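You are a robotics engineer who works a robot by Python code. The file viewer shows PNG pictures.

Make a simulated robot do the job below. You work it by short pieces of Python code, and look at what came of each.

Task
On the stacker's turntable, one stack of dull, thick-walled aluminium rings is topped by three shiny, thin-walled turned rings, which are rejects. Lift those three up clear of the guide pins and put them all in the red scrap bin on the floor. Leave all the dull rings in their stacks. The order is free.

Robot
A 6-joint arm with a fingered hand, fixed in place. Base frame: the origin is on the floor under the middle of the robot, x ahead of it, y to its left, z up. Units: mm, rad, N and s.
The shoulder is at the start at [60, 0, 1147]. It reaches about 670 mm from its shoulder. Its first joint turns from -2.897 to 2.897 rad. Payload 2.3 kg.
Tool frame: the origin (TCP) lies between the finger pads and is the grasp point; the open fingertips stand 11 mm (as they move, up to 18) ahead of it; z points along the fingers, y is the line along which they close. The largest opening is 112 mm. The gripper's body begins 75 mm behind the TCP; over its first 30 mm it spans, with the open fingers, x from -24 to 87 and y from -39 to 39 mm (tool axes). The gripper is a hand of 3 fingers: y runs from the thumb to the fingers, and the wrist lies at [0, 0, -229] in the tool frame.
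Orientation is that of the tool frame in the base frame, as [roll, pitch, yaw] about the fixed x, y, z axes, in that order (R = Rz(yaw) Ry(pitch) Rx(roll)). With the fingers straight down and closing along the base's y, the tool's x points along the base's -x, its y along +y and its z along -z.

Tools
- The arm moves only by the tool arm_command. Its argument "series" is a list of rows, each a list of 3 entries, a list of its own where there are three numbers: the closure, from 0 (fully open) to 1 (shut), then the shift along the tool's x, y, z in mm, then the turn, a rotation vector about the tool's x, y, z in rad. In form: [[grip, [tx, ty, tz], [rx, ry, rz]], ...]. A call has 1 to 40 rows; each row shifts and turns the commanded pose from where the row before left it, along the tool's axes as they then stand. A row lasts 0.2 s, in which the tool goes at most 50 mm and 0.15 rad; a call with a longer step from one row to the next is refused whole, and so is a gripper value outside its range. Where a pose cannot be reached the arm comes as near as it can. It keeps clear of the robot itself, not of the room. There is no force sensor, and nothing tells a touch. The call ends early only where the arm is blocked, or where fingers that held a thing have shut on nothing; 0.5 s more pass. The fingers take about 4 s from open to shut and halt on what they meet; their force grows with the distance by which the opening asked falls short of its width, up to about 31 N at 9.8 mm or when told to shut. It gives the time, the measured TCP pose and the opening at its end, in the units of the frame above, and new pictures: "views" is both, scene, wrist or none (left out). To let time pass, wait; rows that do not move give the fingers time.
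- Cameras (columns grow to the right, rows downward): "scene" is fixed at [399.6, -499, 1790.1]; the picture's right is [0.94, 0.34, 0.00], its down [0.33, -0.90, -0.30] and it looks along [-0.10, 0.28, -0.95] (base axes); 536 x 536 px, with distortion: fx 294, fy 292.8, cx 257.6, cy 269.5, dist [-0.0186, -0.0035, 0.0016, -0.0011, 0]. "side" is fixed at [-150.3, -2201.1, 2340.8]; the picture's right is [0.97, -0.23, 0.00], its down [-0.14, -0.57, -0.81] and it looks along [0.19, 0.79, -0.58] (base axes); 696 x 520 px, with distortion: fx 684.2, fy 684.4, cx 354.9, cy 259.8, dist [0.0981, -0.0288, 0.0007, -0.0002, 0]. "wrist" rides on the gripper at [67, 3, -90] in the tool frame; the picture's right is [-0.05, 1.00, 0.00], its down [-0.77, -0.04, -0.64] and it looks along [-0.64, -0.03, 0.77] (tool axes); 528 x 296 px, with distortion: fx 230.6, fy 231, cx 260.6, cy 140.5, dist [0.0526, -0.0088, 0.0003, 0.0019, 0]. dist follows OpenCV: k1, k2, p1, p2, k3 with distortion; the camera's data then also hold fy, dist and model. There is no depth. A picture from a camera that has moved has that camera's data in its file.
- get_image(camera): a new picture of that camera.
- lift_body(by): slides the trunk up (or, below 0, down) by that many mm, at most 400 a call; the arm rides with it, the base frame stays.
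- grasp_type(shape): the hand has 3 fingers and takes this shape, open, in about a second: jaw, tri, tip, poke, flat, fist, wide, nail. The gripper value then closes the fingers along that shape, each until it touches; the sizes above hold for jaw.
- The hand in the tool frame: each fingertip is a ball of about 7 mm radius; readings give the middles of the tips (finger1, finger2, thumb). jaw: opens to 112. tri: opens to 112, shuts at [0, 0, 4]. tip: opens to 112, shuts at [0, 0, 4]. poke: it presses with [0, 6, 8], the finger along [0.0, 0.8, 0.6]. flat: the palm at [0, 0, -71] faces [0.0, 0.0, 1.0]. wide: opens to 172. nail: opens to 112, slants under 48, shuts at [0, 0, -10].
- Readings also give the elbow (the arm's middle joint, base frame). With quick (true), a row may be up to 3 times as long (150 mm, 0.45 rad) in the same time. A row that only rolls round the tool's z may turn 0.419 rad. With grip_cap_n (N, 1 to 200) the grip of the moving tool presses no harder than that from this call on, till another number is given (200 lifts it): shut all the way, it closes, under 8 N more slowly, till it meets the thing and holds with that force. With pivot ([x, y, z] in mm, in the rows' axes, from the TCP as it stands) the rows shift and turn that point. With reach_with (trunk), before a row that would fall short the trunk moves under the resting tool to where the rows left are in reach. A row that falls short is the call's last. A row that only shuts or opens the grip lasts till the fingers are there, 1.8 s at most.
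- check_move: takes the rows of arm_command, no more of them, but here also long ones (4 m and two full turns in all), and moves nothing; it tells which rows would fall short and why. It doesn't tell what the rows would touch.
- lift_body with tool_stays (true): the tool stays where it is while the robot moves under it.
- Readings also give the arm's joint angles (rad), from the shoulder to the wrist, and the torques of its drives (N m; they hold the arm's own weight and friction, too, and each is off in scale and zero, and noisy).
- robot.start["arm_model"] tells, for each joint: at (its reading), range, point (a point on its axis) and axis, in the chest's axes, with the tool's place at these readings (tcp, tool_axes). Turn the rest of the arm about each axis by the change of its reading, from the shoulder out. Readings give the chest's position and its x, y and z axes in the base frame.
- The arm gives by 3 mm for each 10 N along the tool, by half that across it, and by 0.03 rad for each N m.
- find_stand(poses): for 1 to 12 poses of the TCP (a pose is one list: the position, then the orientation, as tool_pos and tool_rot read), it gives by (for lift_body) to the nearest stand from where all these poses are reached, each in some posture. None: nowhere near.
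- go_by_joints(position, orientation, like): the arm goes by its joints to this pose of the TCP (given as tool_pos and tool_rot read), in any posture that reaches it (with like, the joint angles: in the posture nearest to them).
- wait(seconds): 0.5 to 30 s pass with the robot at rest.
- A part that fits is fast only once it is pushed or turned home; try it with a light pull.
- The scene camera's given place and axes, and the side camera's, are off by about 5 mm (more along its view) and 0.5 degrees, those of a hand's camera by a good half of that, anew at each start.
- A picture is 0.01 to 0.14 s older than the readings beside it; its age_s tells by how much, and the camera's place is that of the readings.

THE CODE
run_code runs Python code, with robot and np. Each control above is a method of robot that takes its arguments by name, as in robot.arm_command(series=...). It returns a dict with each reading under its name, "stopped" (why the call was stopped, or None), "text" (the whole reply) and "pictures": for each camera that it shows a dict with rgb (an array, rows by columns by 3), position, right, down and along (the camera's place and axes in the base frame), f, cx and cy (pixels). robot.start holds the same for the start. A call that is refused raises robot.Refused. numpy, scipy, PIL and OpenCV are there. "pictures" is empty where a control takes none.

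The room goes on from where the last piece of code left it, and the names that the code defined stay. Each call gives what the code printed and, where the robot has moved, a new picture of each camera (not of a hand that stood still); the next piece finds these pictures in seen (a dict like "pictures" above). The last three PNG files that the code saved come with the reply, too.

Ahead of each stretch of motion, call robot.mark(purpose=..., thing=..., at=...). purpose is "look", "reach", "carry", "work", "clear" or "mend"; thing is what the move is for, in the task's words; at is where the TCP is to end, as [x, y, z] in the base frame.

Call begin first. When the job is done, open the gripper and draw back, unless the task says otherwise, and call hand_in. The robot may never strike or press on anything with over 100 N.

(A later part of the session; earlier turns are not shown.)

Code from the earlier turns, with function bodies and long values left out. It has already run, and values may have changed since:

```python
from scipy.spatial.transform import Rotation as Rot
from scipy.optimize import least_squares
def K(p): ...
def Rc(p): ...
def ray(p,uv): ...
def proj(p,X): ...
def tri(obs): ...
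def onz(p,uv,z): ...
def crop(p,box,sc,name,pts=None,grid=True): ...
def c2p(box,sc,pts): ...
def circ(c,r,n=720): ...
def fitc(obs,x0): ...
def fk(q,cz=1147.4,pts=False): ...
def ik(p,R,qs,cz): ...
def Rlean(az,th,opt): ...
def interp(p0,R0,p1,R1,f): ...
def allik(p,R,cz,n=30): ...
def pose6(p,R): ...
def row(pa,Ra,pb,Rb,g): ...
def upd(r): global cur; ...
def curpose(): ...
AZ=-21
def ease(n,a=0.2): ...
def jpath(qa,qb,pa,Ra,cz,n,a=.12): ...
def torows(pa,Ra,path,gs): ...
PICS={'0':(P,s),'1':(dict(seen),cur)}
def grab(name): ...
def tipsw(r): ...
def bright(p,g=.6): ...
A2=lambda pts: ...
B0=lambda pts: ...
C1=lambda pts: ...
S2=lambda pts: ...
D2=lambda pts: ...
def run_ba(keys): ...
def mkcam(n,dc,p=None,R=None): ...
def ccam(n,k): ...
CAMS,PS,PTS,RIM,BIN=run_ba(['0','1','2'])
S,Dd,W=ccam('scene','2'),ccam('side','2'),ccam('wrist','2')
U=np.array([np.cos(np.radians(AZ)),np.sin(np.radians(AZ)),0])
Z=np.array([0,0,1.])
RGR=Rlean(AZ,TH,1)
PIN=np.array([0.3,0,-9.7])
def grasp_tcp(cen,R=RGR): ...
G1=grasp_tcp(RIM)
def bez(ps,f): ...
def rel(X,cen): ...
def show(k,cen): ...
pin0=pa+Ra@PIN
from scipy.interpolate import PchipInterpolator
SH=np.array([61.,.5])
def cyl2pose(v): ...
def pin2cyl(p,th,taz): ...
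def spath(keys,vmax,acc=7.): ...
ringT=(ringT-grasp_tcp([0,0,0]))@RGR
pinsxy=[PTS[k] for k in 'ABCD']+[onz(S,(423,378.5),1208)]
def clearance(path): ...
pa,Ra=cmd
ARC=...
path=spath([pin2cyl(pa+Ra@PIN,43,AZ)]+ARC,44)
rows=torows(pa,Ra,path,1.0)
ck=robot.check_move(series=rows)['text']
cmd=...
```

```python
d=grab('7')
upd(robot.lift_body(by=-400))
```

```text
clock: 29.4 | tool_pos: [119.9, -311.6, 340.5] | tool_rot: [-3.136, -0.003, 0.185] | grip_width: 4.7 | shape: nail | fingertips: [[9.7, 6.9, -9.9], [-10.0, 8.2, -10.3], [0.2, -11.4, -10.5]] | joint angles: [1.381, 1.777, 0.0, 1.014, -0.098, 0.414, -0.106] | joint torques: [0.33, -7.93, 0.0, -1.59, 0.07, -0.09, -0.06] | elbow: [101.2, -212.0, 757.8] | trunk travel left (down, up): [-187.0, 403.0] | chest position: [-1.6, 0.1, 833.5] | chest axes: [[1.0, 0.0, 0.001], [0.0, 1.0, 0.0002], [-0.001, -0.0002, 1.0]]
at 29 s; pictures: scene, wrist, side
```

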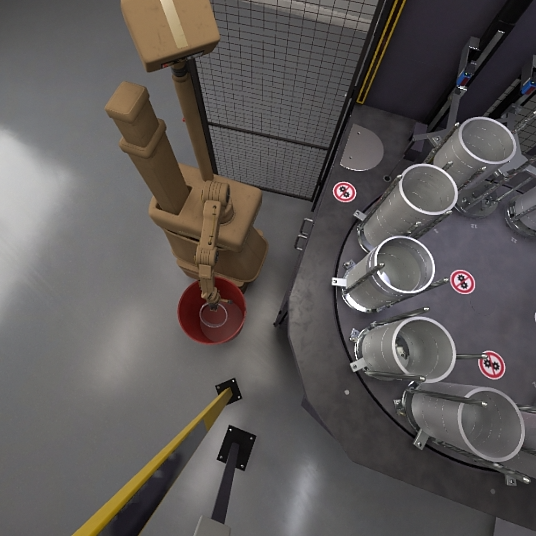

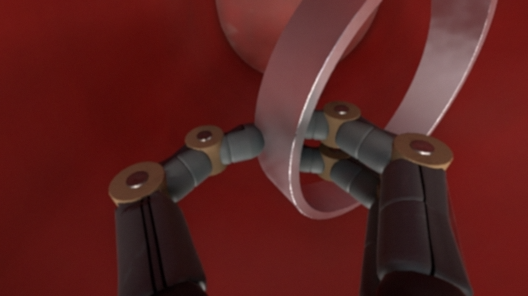

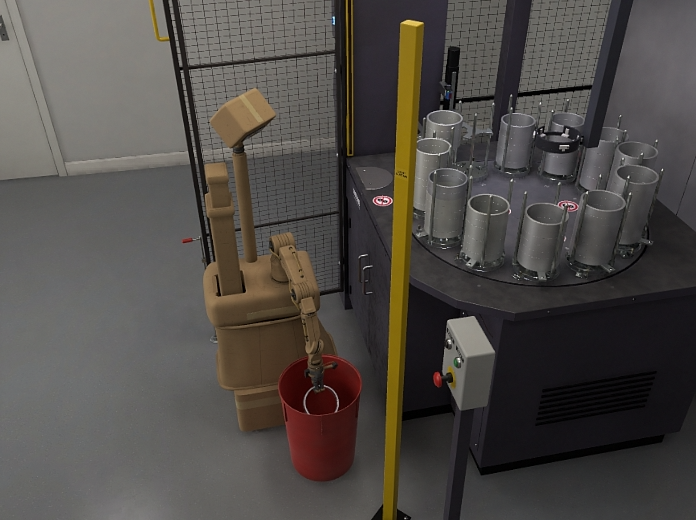

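```python
robot.mark(purpose='clear',thing='top shiny ring in the red scrap bin',at=[118,-311,740])
upd(robot.arm_command(series=[[0.5,[0,0,0],[0,0,0]]]))
d=grab('8')
crop(bright(d['scene'],.7),(160,255,270,365),8,'a.png')
# second ring's place, from the scene camera
from scipy.ndimage import map_coordinates
def rimfit(cam,z,c0):
    g=cam['rgb'].astype(float).mean(2); pts=[]
    for a in np.radians(np.arange(0,360,6)):
        rs=np.arange(58,75,.25); X=np.c_[c0[0]+rs*np.cos(a),c0[1]+rs*np.sin(a),np.full(len(rs),z)]; uv=proj(cam,X)
        v=map_coordinates(g,[uv[:,1],uv[:,0]],order=1)
        if v.max()-max(v[0],v[-1])<40: continue
        w=np.maximum(0,v-(v.max()+max(v[0],v[-1]))/2); pts.append((X[:,:2]*w[:,None]).sum(0)/w.sum())
    pts=np.array(pts); r=least_squares(lambda x:np.hypot(*(pts-x[:2]).T)-x[2],[c0[0],c0[1],66],loss='soft_l1',f_scale=.5); return r.x.round(1),len(pts)
print('ring1',rimfit(ccam('scene','0'),RIM[2],RIM),'ring2',rimfit(ccam('scene','8'),RIM[2]-26,RIM))
```

```text
clock: 31.1 | tool_pos: [119.9, -311.8, 340.6] | tool_rot: [-3.138, -0.003, 0.185] | grip_width: 56.2 | shape: nail | fingertips: [[9.8, 34.9, -5.4], [-9.7, 35.7, -5.3], [-0.7, -35.9, -5.9]] | joint angles: [1.382, 1.775, 0.0, 1.018, -0.096, 0.407, -0.105] | joint torques: [-0.01, -6.88, -0.03, -1.72, 0.02, 0.0, -0.02] | elbow: [101.2, -212.0, 757.8] | joints allow a turn about the tool's z of: [3.142, -2.793] | trunk travel left (down, up): [-187.0, 403.0] | chest position: [-1.6, 0.2, 833.5] | chest axes: [[1.0, 0.0, 0.001], [0.0, 1.0, 0.0001], [-0.001, -0.0001, 1.0]]
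ring1 (array([ 642.6, -188. ,   66.3]), 60) ring2 (array([ 642.5, -188.2,   66.3]), 57)
at 31 s; pictures: scene, wrist, side, a.png
```

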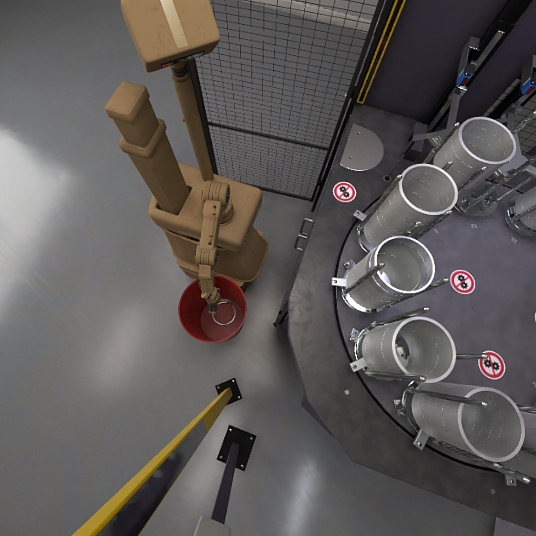

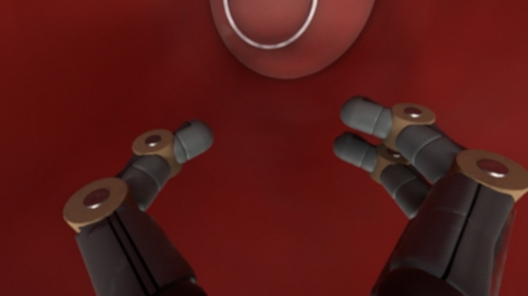

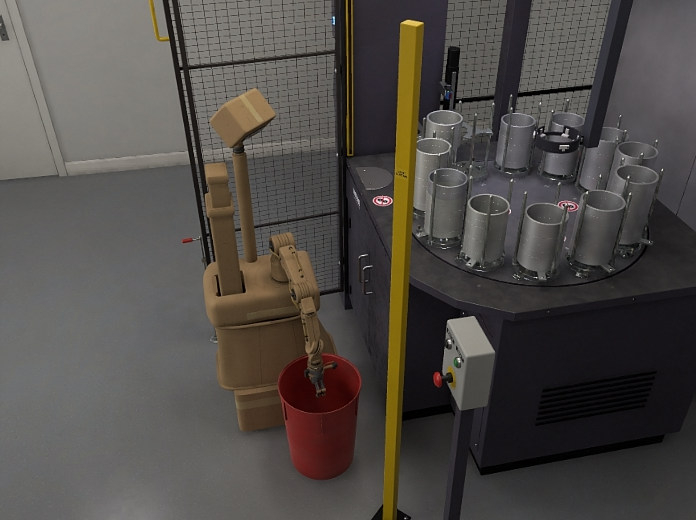

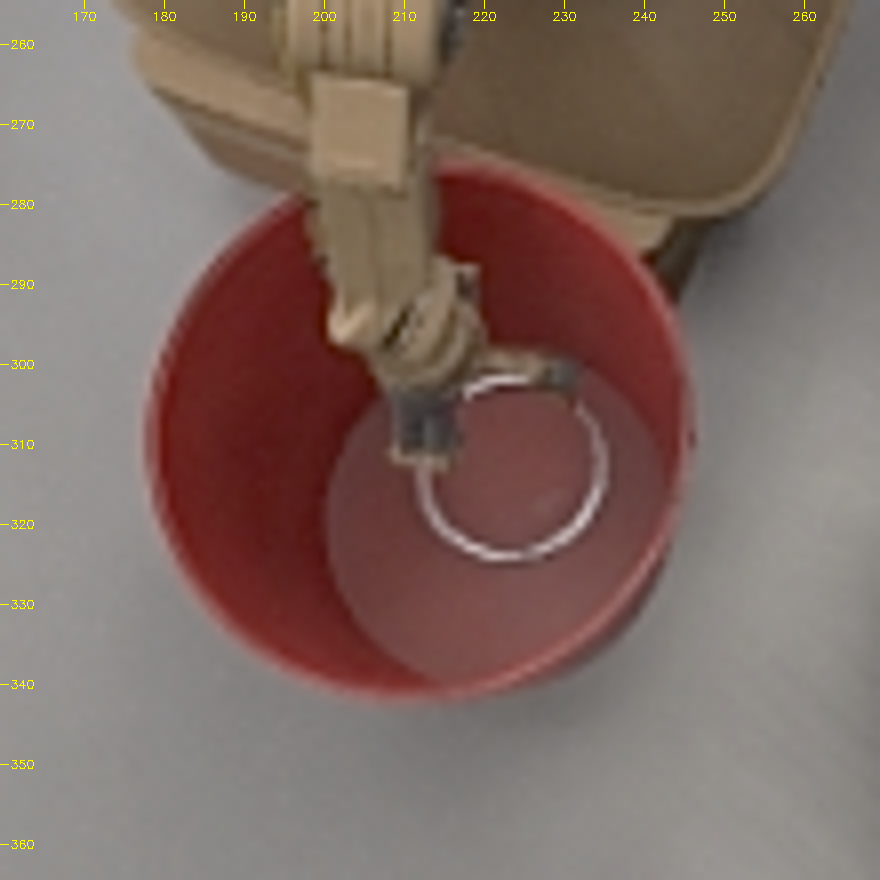

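```python
def binfit(k):
    cam=ccam('scene',k); im=cam['rgb'].astype(float); g=im[...,0]-(im[...,1]+im[...,2])/2; g=g/(im.sum(2)/3+10); pts=[]
    for a in np.radians(np.r_[np.arange(160,360,5),np.arange(0,40,5)]):
        rs=np.arange(115,205,.5); X=np.c_[BIN[0]+rs*np.cos(a),BIN[1]+rs*np.sin(a),np.full(len(rs),BIN[2])]; uv=proj(cam,X)
        v=map_coordinates(g,[uv[:,1],uv[:,0]],order=1); i=np.where(v>.35)[0]
        if len(i): pts.append(X[i[-1],:2])
    pts=np.array(pts); return least_squares(lambda x:np.hypot(*(pts-x[:2]).T)-x[2],[BIN[0],BIN[1],157],loss='soft_l1').x.round(1)
print('bin before/after',binfit('0'),binfit('8'))
upd(robot.lift_body(by=400))
R2c=RIM[:3]-26*Z; G2=grasp_tcp(R2c)
robot.mark(purpose='reach',thing='second shiny ring',at=[float(v) for v in G2.round(0)])
def go_back(cen):
    global cmd
    pa=curpose()[0]; Ra=cmd[1]; G=grasp_tcp(cen); gp=G+RGR@PIN; r_,az_=pin2cyl(gp,0,0)[:2]; zt=cen[2]
    keys=[pin2cyl(pa+Ra@PIN,0,-79.7),[325,-74,900,4,-74],[365,-56,1070,17,-57],[440,-32,zt+38,31,-34],[505,-20,zt+55,36.5,-23],[r_-7,az_,zt+45,37,AZ],[r_,az_,zt+30,37,AZ]]
    path=spath(keys,[46,46,46,46,34,20,12],acc=9)
    gs=np.interp(np.arange(len(path)),[2,12],[.5,.76])
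    rows=torows(pa,Ra,path,gs); ck=robot.check_move(series=rows)['text']; print(ck)
    hand=np.array([[x,y,z] for x in(-24,0,24) for y,z in((-60,-45),(-45,-12),(-20,-2),(20,-2),(45,-12),(60,-45),(39,-75))]+[[87,y,z] for y in(-20,25) for z in(-75,-105)])
    dm=min(np.hypot(np.hypot(X[:,0]-k[0],X[:,1]-k[1]),np.maximum(0,X[:,2]-1207)).min()-6 for k in pinsxy+[[569,-7]] for X in [p+hand@R.T for p,R in path]); print('hand-pin',round(dm))
    if ck.startswith('every') and dm>15:
        upd(robot.arm_command(series=rows)); cmd=list(path[-1])
go_back(R2c)
d=grab('9'); print(cmd[0],rel(tipsw(cur),R2c)); show('9',R2c)
```

```text
bin before/after [ 127.2 -360.5  160.1] [ 126.9 -352.4  160.1]
clock: 36.7 | tool_pos: [120.7, -311.1, 738.8] | tool_rot: [-3.138, -0.003, 0.185] | grip_width: 56.4 | shape: nail | fingertips: [[9.8, 34.9, -5.4], [-9.7, 35.7, -5.3], [-0.7, -35.9, -5.9]] | joint angles: [1.381, 1.772, 0.0, 1.025, -0.094, 0.405, -0.105] | joint torques: [0.01, -7.31, -0.08, -1.43, 0.09, -0.07, -0.01] | elbow: [100.6, -211.4, 1157.6] | trunk travel left (down, up): [-587.0, 3.0] | chest position: [-0.8, -1.5, 1231.1] | chest axes: [[1.0, 0.0, 0.001], [0.0, 1.0, 0.0001], [-0.001, -0.0001, 1.0]]
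rows 23 max 44.1 0.093
every row is in reach
fingertips at the last pose, as now bent (base frame): [[613.0, -167.0, 1204.0], [606.0, -186.0, 1204.0], [556.0, -156.0, 1162.0]]
hand-pin 33
clock: 42.3 | tool_pos: [585.3, -166.6, 1181.4] | tool_rot: [2.497, -0.002, 1.207] | grip_width: 26.3 | shape: nail | fingertips: [[10.1, 20.2, -9.8], [-10.1, 20.5, -10.2], [0.3, -20.9, -11.4]] | joint angles: [0.291, 0.942, 0.0, 0.663, -0.333, 1.044, -0.187] | joint torques: [0.28, -8.63, 0.0, -3.11, 0.07, -0.35, 0.03] | elbow: [252.8, -56.6, 1340.7] | joints allow a turn about the tool's z of: [3.142, -2.793] | trunk travel left (down, up): [-587.0, 3.0] | chest position: [-0.4, 1.0, 1230.5] | chest axes: [[1.0, 0.0, 0.0], [0.0, 1.0, -0.0007], [0.0, 0.0007, 1.0]]
[ 586.796 -167.106 1177.986] [[ 52.2   9.7  45.7]
 [ 52.3 -10.5  46.1]
 [ 85.1  -0.1  22.2]]
at 42 s; pictures: scene, wrist, side, a.png, b.png
```

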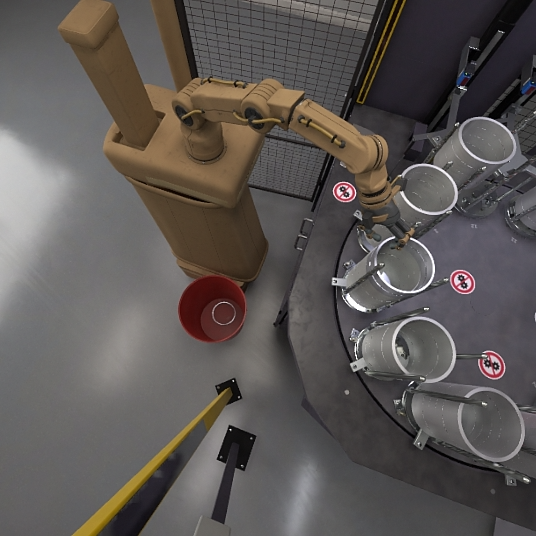

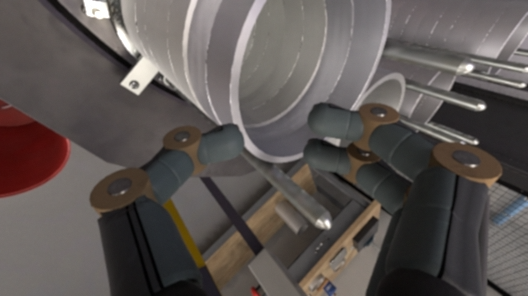

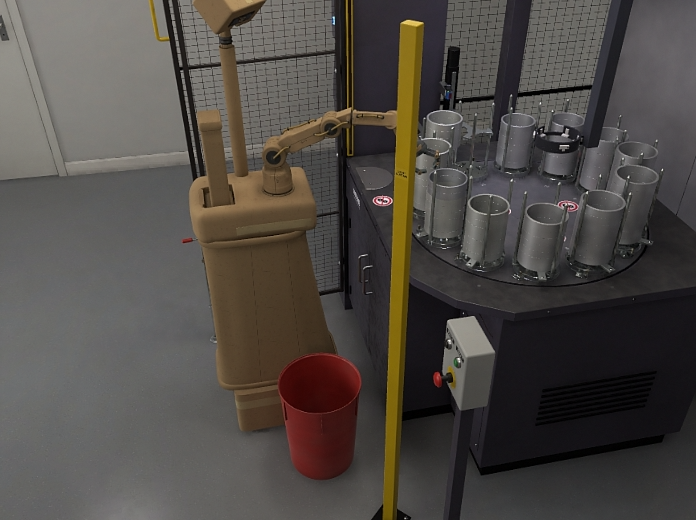

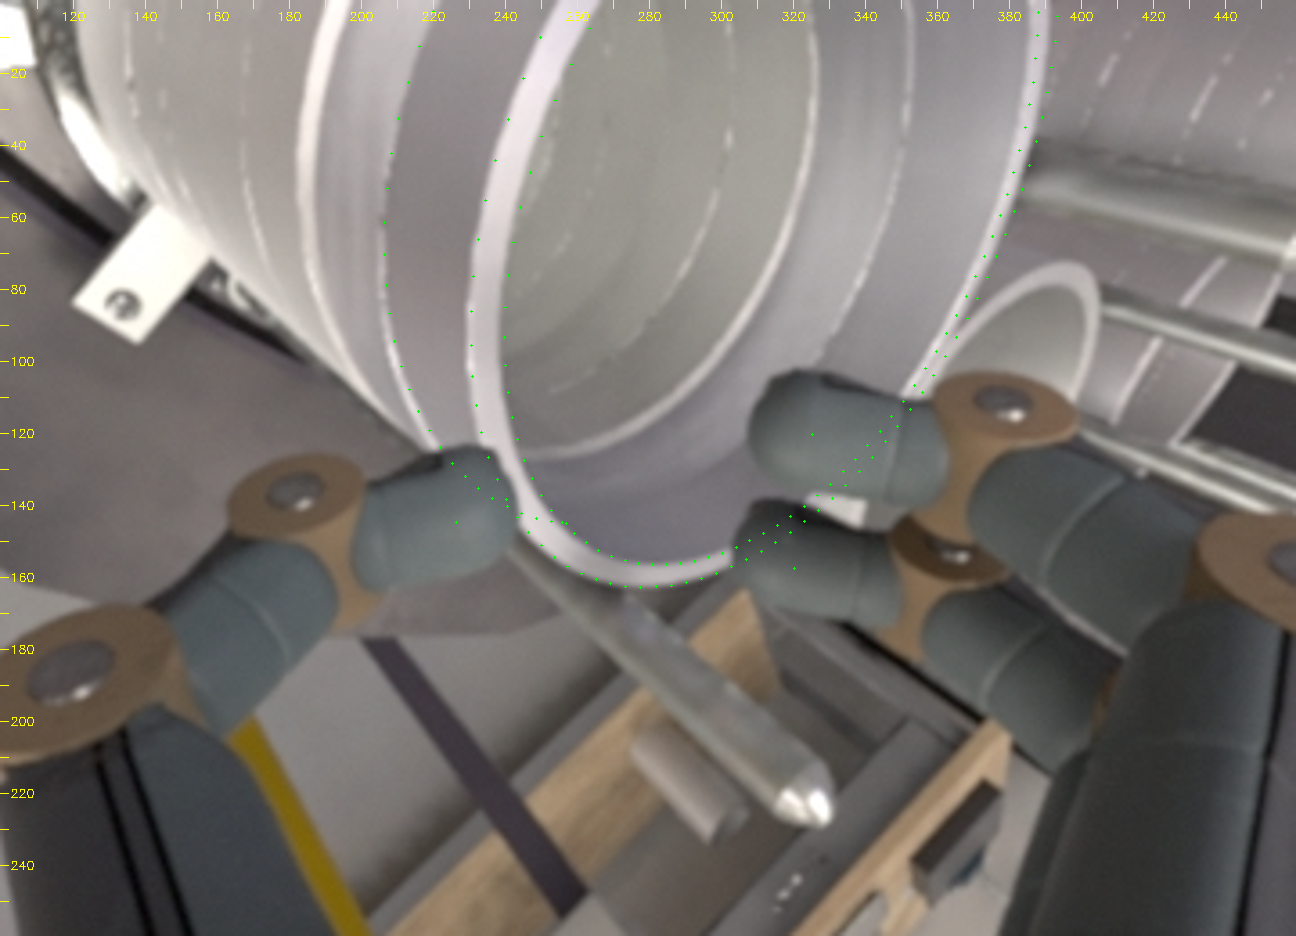

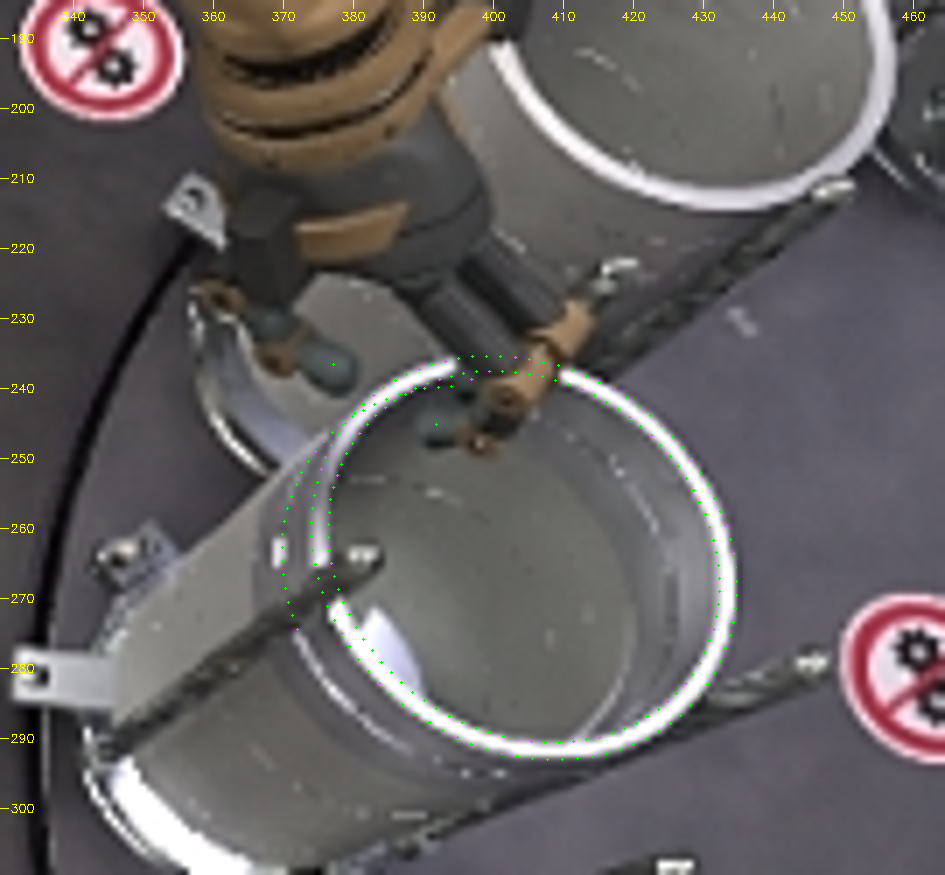

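```python
def handfit(k,cen,pts):
    r=PICS[k][1]; R=Rot.from_euler('xyz',r['tool_rot']).as_matrix(); R=Rot.from_matrix(np.array([R,RGR,RGR])).mean().as_matrix(); p=np.array(r['tool_pos'])
    def f(dp):
        cam=mkcam('wrist',CAMS['wrist'],p+dp,R); out=[]
        for u in pts:
            g=lambda uu:np.hypot(*(onz(cam,uu,cen[2])-cen[:3])[:2])-66.25
            a=g(u); out.append(a/(np.hypot(g((u[0]+.2,u[1]))-a,g((u[0],u[1]+.2))-a)/.2))
        return np.r_[out,dp/2]
    q=least_squares(f,np.zeros(3)); return p+q.x,np.abs(q.fun).max().round(2)
Wc=lambda pts:c2p((100,0),3.6,pts)
h3=handfit('3',RIM[:3],Wc([(958,10),(875,150),(800,300),(748,440),(720,560),(722,680),(755,733),(800,744),(860,728),(920,693),(1150,440),(1230,310),(1285,210)]))
h9=handfit('9',R2c,Wc([(568,10),(520,110),(492,230),(483,350),(500,460),(570,555),(650,575),(720,560),(915,380),(975,260),(1020,140),(1038,30)]))
print(h3,G1,h9,cmd[0])
pa=h9[0]; Ra=cmd[1]; tgt=(h3[0]+G1)/2-26*Z; print(tgt)
if np.linalg.norm(pa-cmd[0])<5 and np.linalg.norm(tgt-G2)<2:
    path=[(np.r_[pa[:2]+(tgt-pa)[:2]*min(1,2*f),pa[2]+(tgt-pa)[2]*f],Ra) for f in ease(6,.35)]
    rows=torows(pa,Ra,path,.76)+[[.76,[0,0,0],[0,0,0]],[1.0,[0,0,0],[0,0,0]]]
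    upd(robot.arm_command(series=rows,grip_cap_n=11)); cmd=list(path[-1])
    d=grab('10'); print(rel(tipsw(cur),R2c)); show('10',R2c)
```

```text
(array([ 586.819, -164.875, 1159.914]), np.float64(1.86)) [ 586.796 -167.106 1159.786] (array([ 585.958, -166.155, 1182.852]), np.float64(1.38)) [ 586.796 -167.106 1177.986]
[ 586.807 -165.991 1133.85 ]
at 42 s; pictures: none, as the robot has not moved
```

```python
pa=.65*h9[0]+.35*curpose()[0]
def down_close(pa,tgt):
    global cmd
    Ra=cmd[1]
    path=[(np.r_[pa[:2]+(tgt-pa)[:2]*min(1,2*f),pa[2]+(tgt-pa)[2]*f],Ra) for f in ease(6,.35)]
    rows=torows(pa,Ra,path,.76)+[[.76,[0,0,0],[0,0,0]],[1.0,[0,0,0],[0,0,0]]]
    upd(robot.arm_command(series=rows,grip_cap_n=11)); cmd=list(path[-1])
down_close(pa,tgt)
d=grab('10'); print(rel(tipsw(cur),R2c)); show('10',R2c)
```

```text
rows 6 max 10.7 0.0
clock: 45.7 | tool_pos: [586.9, -167.0, 1130.4] | tool_rot: [2.498, 0.0, 1.208] | grip_width: 5.9 | shape: nail | fingertips: [[9.5, 6.2, -9.6], [-9.6, 9.0, -9.8], [-0.2, -12.8, -12.2]] | joint angles: [0.291, 0.953, 0.0, 0.878, -0.269, 0.778, -0.093] | joint torques: [0.0, -8.77, -0.01, -4.27, -0.02, -0.53, -0.04] | elbow: [255.1, -59.2, 1339.3] | joints allow a turn about the tool's z of: [2.967, -2.793] | trunk travel left (down, up): [-587.0, 3.0] | chest position: [-0.2, 0.9, 1230.4] | chest axes: [[1.0, 0.0, -0.0001], [0.0, 1.0, -0.0007], [0.0001, 0.0007, 1.0]]
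[[ 61.5   9.3 -13.9]
 [ 59.4  -9.8 -12.1]
 [ 77.5  -0.4 -23.3]]
at 46 s; pictures: scene, wrist, side, a.png, b.png
```

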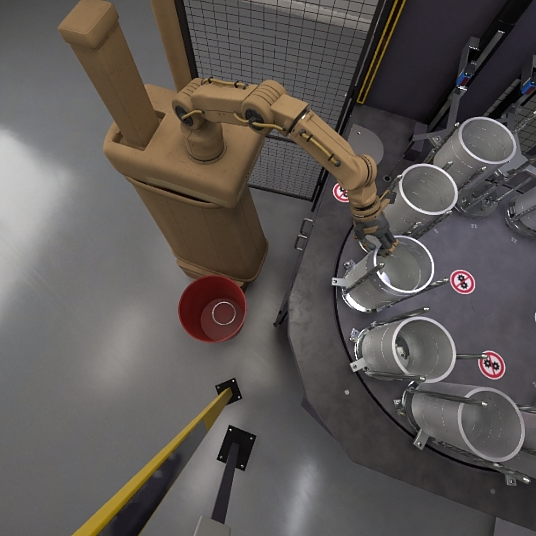

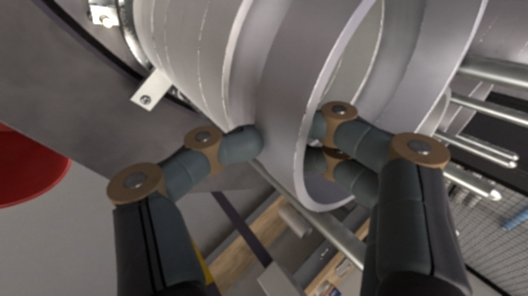

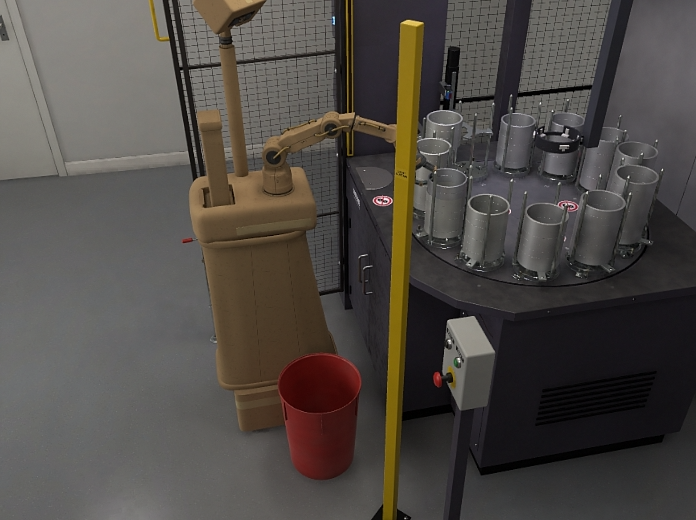

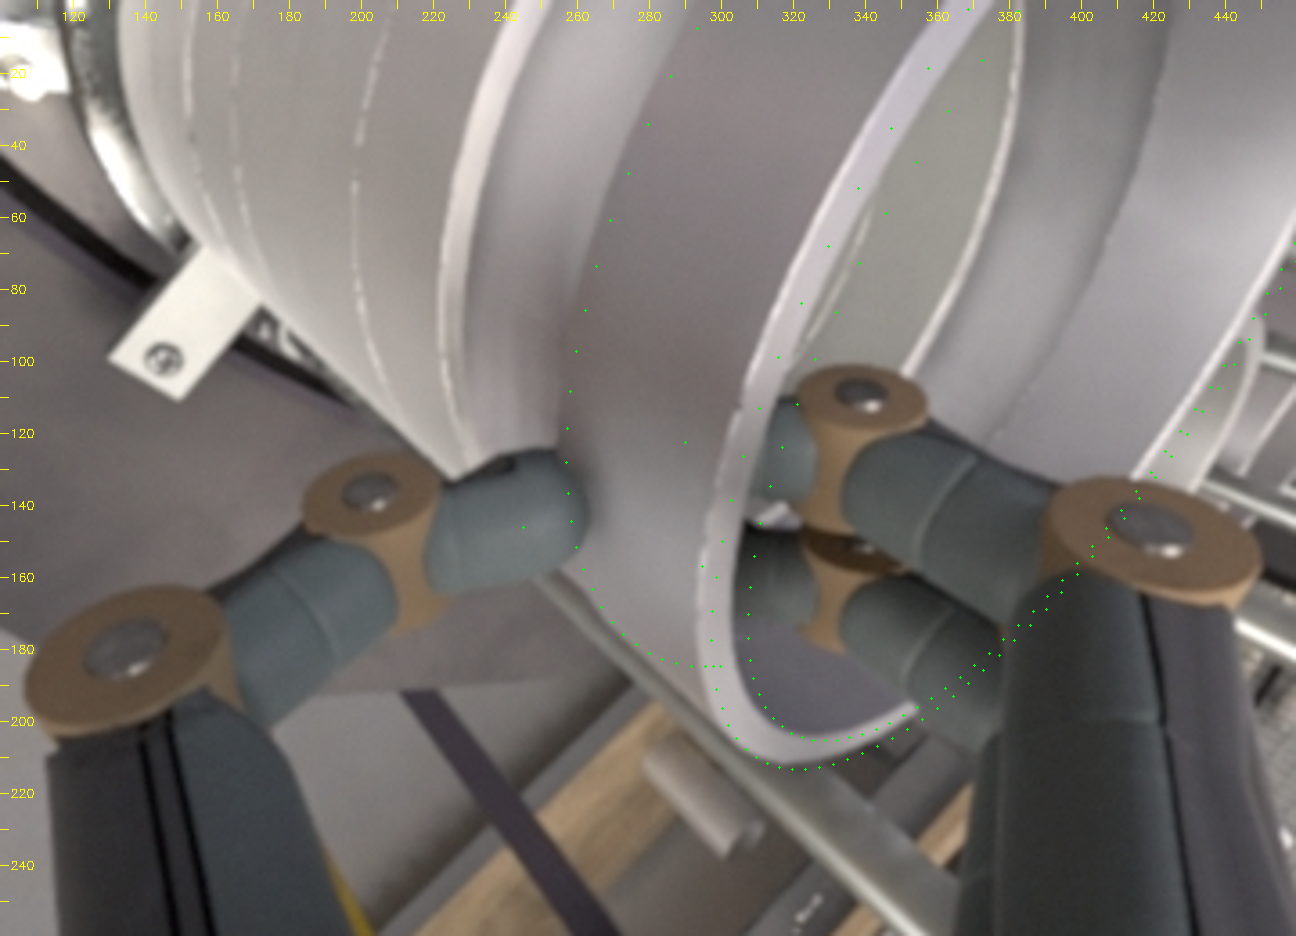

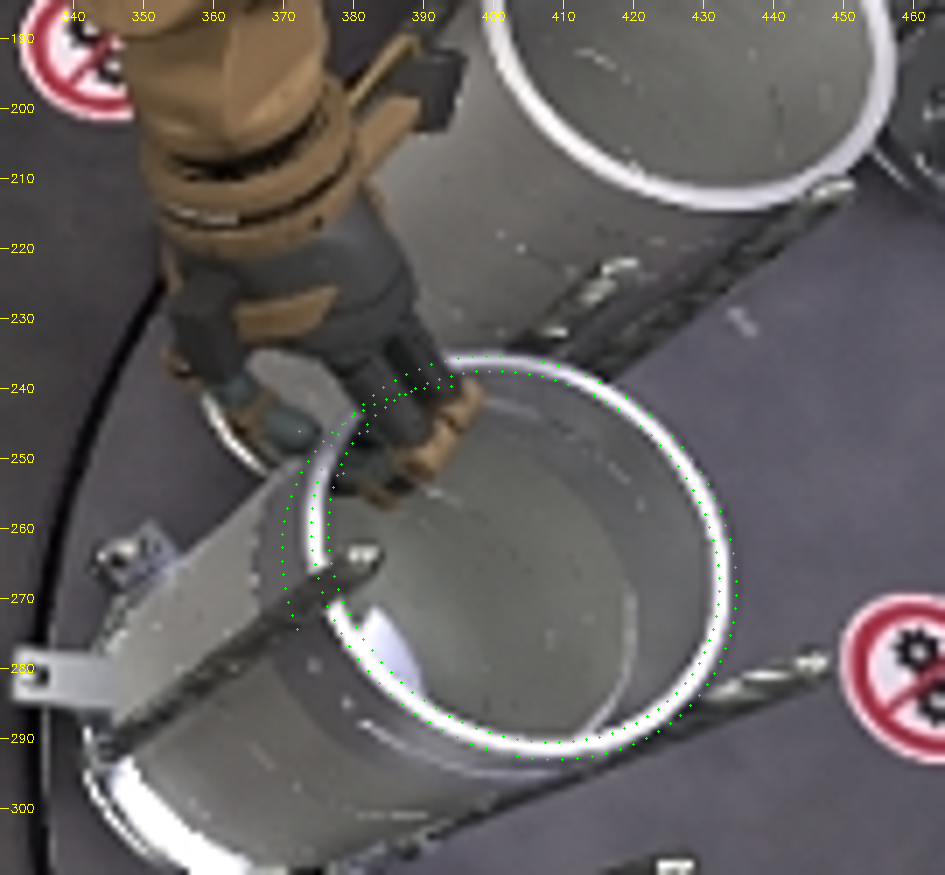

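```python
def lift_clear():
    global cmd
    pa,Ra=cmd; pin0=pa+Ra@PIN; path=[]; n=int(np.ceil((1243-pin0[2])/7.5))+2
    for f in ease(n,2.5/n):
        z=pin0[2]+(1243-pin0[2])*f; R=Rlean(AZ,np.interp(z,[pin0[2],pin0[2]+15,1187,1205,1243],[37,38.5,39,40.5,43]),1)
        path.append((np.r_[pin0[:2],z]-R@PIN,R))
    rows=torows(pa,Ra,path,1.0); ck=robot.check_move(series=rows)['text']; print(ck)
    if ck.startswith('every'):
        upd(robot.arm_command(series=rows)); cmd=list(path[-1])
robot.mark(purpose='carry',thing='second shiny ring to the red scrap bin',at=[112,-305,180])
lift_clear()
d=grab('11'); crop(d['side'],(400,120,490,210),9,'c.png')
```

```text
rows 16 max 7.2 0.012
every row is in reach
fingertips at the last pose, as now bent (base frame): [[589.0, -157.0, 1244.0], [584.0, -177.0, 1246.0], [572.0, -162.0, 1234.0]]
clock: 49.3 | tool_pos: [588.1, -167.7, 1232.9] | tool_rot: [2.396, -0.001, 1.207] | grip_width: 4.7 | shape: nail | fingertips: [[9.8, 5.9, -8.8], [-10.4, 7.5, -9.5], [-0.5, -10.9, -12.1]] | joint angles: [0.29, 0.833, 0.0, 0.696, -0.333, 1.016, -0.176] | joint torques: [-0.32, -8.4, 0.0, -4.1, -0.06, -0.61, 0.01] | elbow: [239.5, -55.0, 1363.1] | joints allow a turn about the tool's z of: [3.142, -2.793] | trunk travel left (down, up): [-587.0, 3.0] | chest position: [-0.1, 0.8, 1230.4] | chest axes: [[1.0, 0.0, -0.0001], [0.0, 1.0, -0.0006], [0.0001, 0.0006, 1.0]]
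at 49 s; pictures: scene, wrist, side, c.png
```

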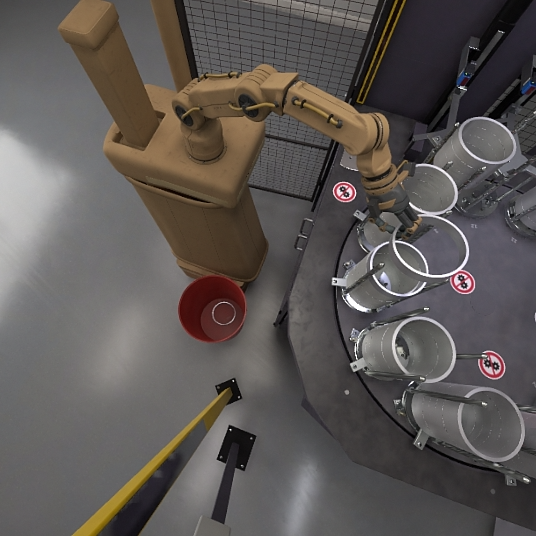

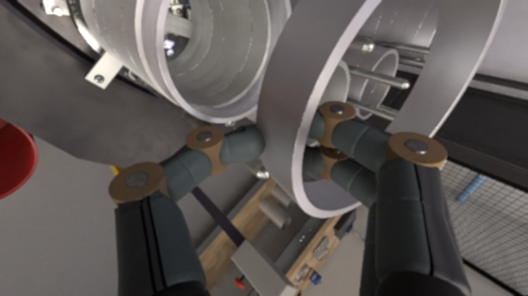

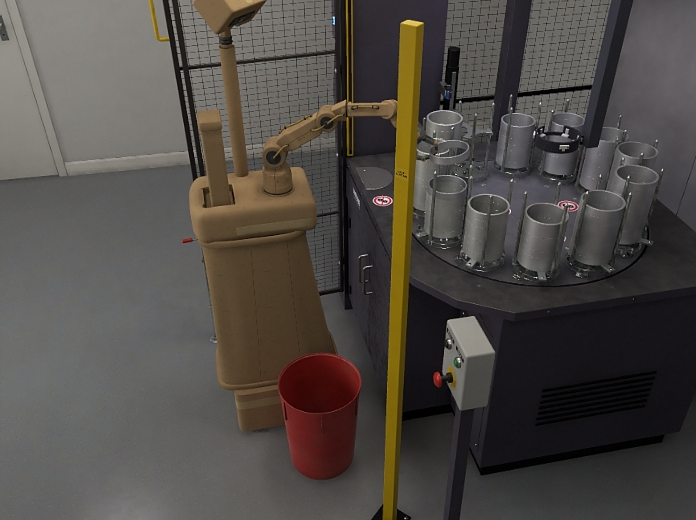

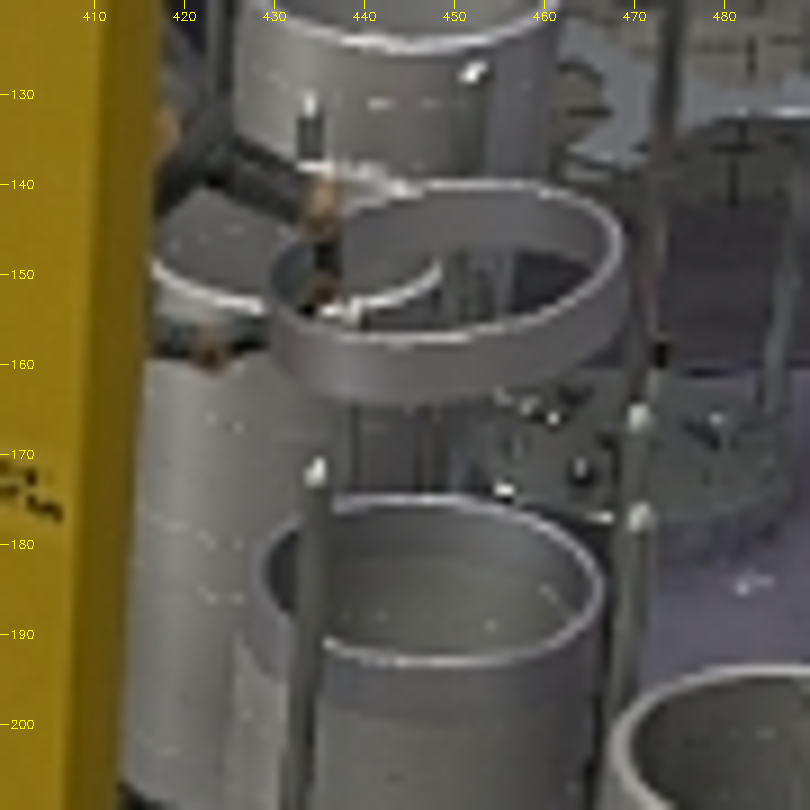

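```python
ARC[-1]=[311,-79.8,735,0,-79.7]; ARC[-2]=[322,-78,900,3,-78]
def carry():
    global cmd
    pa,Ra=cmd
    path=spath([pin2cyl(pa+Ra@PIN,43,AZ)]+ARC,44)
    rows=torows(pa,Ra,path,1.0); ck=robot.check_move(series=rows)['text']; print(ck)
    if ck.startswith('every'):
        upd(robot.arm_command(series=rows)); cmd=list(path[-1])
        if cur['stopped'] is None and cur['grip_width']>2 and np.linalg.norm(curpose()[0]-cmd[0])<8:
            upd(robot.lift_body(by=-400))
carry()
d=grab('12'); print(binfit('12'))
S=ccam('scene','8'); print('bin floor radius',[np.hypot(*(onz(S,u,5)[:2]-[126,-352])).round(0) for u in c2p((160,255),8,[(326,520),(360,625),(370,420),(640,410)])])
crop(bright(d['scene'],.7),(160,245,270,355),8,'a.png')
```

```text
rows 26 max 43.6 0.095
every row is in reach
fingertips at the last pose, as now bent (base frame): [[127.0, -311.0, 731.0], [108.0, -317.0, 732.0], [114.0, -296.0, 735.0]]
clock: 55.3 | tool_pos: [114.6, -305.8, 722.2] | tool_rot: [-3.138, -0.003, 0.179] | grip_width: 4.8 | shape: nail | fingertips: [[9.6, 5.6, -9.3], [-9.9, 6.4, -10.9], [-0.5, -10.9, -12.1]] | joint angles: [1.393, 1.852, 0.0, 0.939, -0.099, 0.412, -0.11] | joint torques: [-0.27, -7.08, -0.08, -1.61, 0.07, -0.14, 0.01] | elbow: [98.2, -208.0, 1138.8] | joints allow a turn about the tool's z of: [3.142, -2.793] | trunk travel left (down, up): [-587.0, 3.0] | chest position: [-0.1, 0.5, 1230.6] | chest axes: [[1.0, 0.0, 0.001], [0.0, 1.0, 0.0002], [-0.001, -0.0002, 1.0]]
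clock: 60.8 | tool_pos: [115.5, -306.7, 322.8] | tool_rot: [-3.136, -0.003, 0.179] | grip_width: 4.8 | shape: nail | fingertips: [[9.6, 5.6, -9.3], [-9.9, 6.4, -10.9], [-0.5, -10.6, -11.5]] | joint angles: [1.391, 1.859, 0.0, 0.927, -0.101, 0.417, -0.11] | joint torques: [0.32, -7.04, -0.08, -2.14, 0.11, -0.14, -0.05] | elbow: [95.7, -207.8, 739.5] | trunk travel left (down, up): [-187.0, 403.0] | chest position: [-0.2, 0.1, 831.9] | chest axes: [[1.0, 0.0, 0.001], [0.0, 1.0, 0.0002], [-0.001, -0.0002, 1.0]]
[ 127.  -352.4  160.1]
bin floor radius [np.float64(130.0), np.float64(129.0), np.float64(124.0), np.float64(131.0)]
at 61 s; pictures: scene, wrist, side, a.png
```

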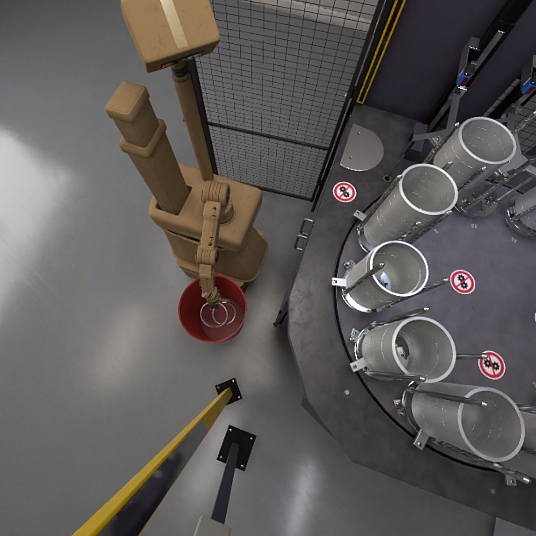

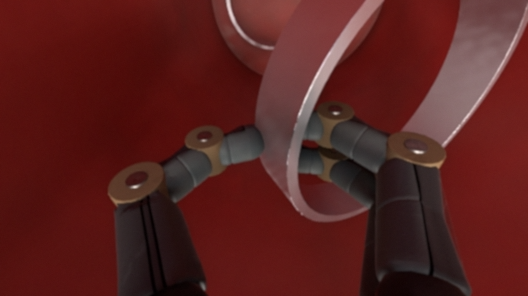

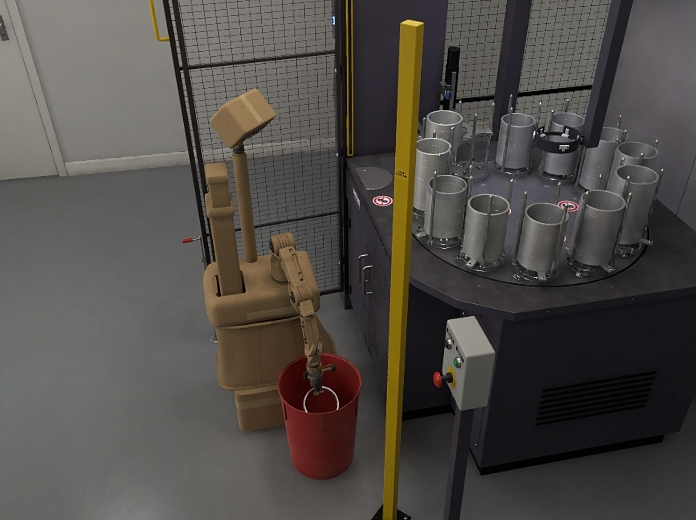

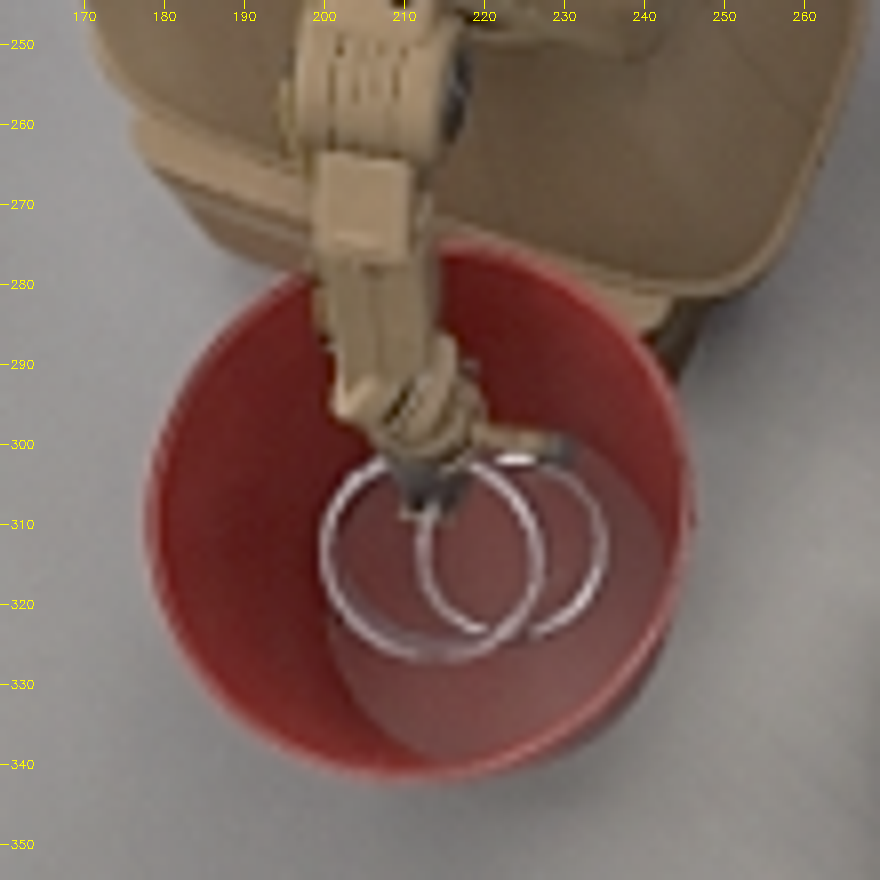

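```python
upd(robot.lift_body(by=-170))
if cur['stopped'] is None:
    robot.mark(purpose='clear',thing='second shiny ring in the red scrap bin',at=[115,-306,723])
    upd(robot.arm_command(series=[[0.55,[0,0,0],[0,0,0]]]))
d=grab('13'); print(binfit('13'))
crop(bright(d['scene'],.7),(160,245,270,355),8,'a.png')
print('ring3',rimfit(ccam('scene','13'),RIM[2]-52,RIM))
R3c=RIM[:3]-52*Z
w=ccam('scene','13'); crop(w,(330,205,465,320),7,'b.png',proj(w,np.r_[circ(R3c,63.5,90),circ(R3c,69,90)]))
```

```text
clock: 63.4 | tool_pos: [115.1, -306.3, 152.8] | tool_rot: [-3.138, -0.003, 0.179] | grip_width: 4.8 | shape: nail | fingertips: [[9.6, 5.6, -9.3], [-9.9, 6.4, -10.9], [-0.5, -10.6, -11.5]] | joint angles: [1.391, 1.848, 0.0, 0.942, -0.099, 0.41, -0.108] | joint torques: [0.03, -7.0, 0.0, -2.08, -0.01, 0.0, -0.04] | elbow: [96.1, -207.4, 572.2] | trunk travel left (down, up): [-17.0, 573.0] | chest position: [-1.3, -0.3, 661.0] | chest axes: [[1.0, 0.0, 0.001], [0.0, 1.0, 0.0002], [-0.001, -0.0002, 1.0]]
clock: 65.8 | tool_pos: [114.4, -305.8, 151.8] | tool_rot: [-3.139, -0.003, 0.179] | grip_width: 50.9 | shape: nail | fingertips: [[10.5, 31.7, -7.9], [-9.3, 31.6, -8.0], [0.2, -32.9, -8.8]] | joint angles: [1.393, 1.85, 0.0, 0.948, -0.096, 0.401, -0.108] | joint torques: [0.05, -7.22, -0.07, -1.71, -0.07, 0.06, -0.06] | elbow: [96.4, -208.1, 570.0] | joints allow a turn about the tool's z of: [3.142, -2.793] | trunk travel left (down, up): [-17.0, 573.0] | chest position: [-1.3, -0.2, 661.0] | chest axes: [[1.0, 0.0, 0.001], [0.0, 1.0, 0.0], [-0.001, 0.0, 1.0]]
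[ 126.9 -352.3  160.1]
ring3 (array([ 642.5, -189.4,   66.3]), 58)
at 66 s; pictures: scene, wrist, side, a.png, b.png
```

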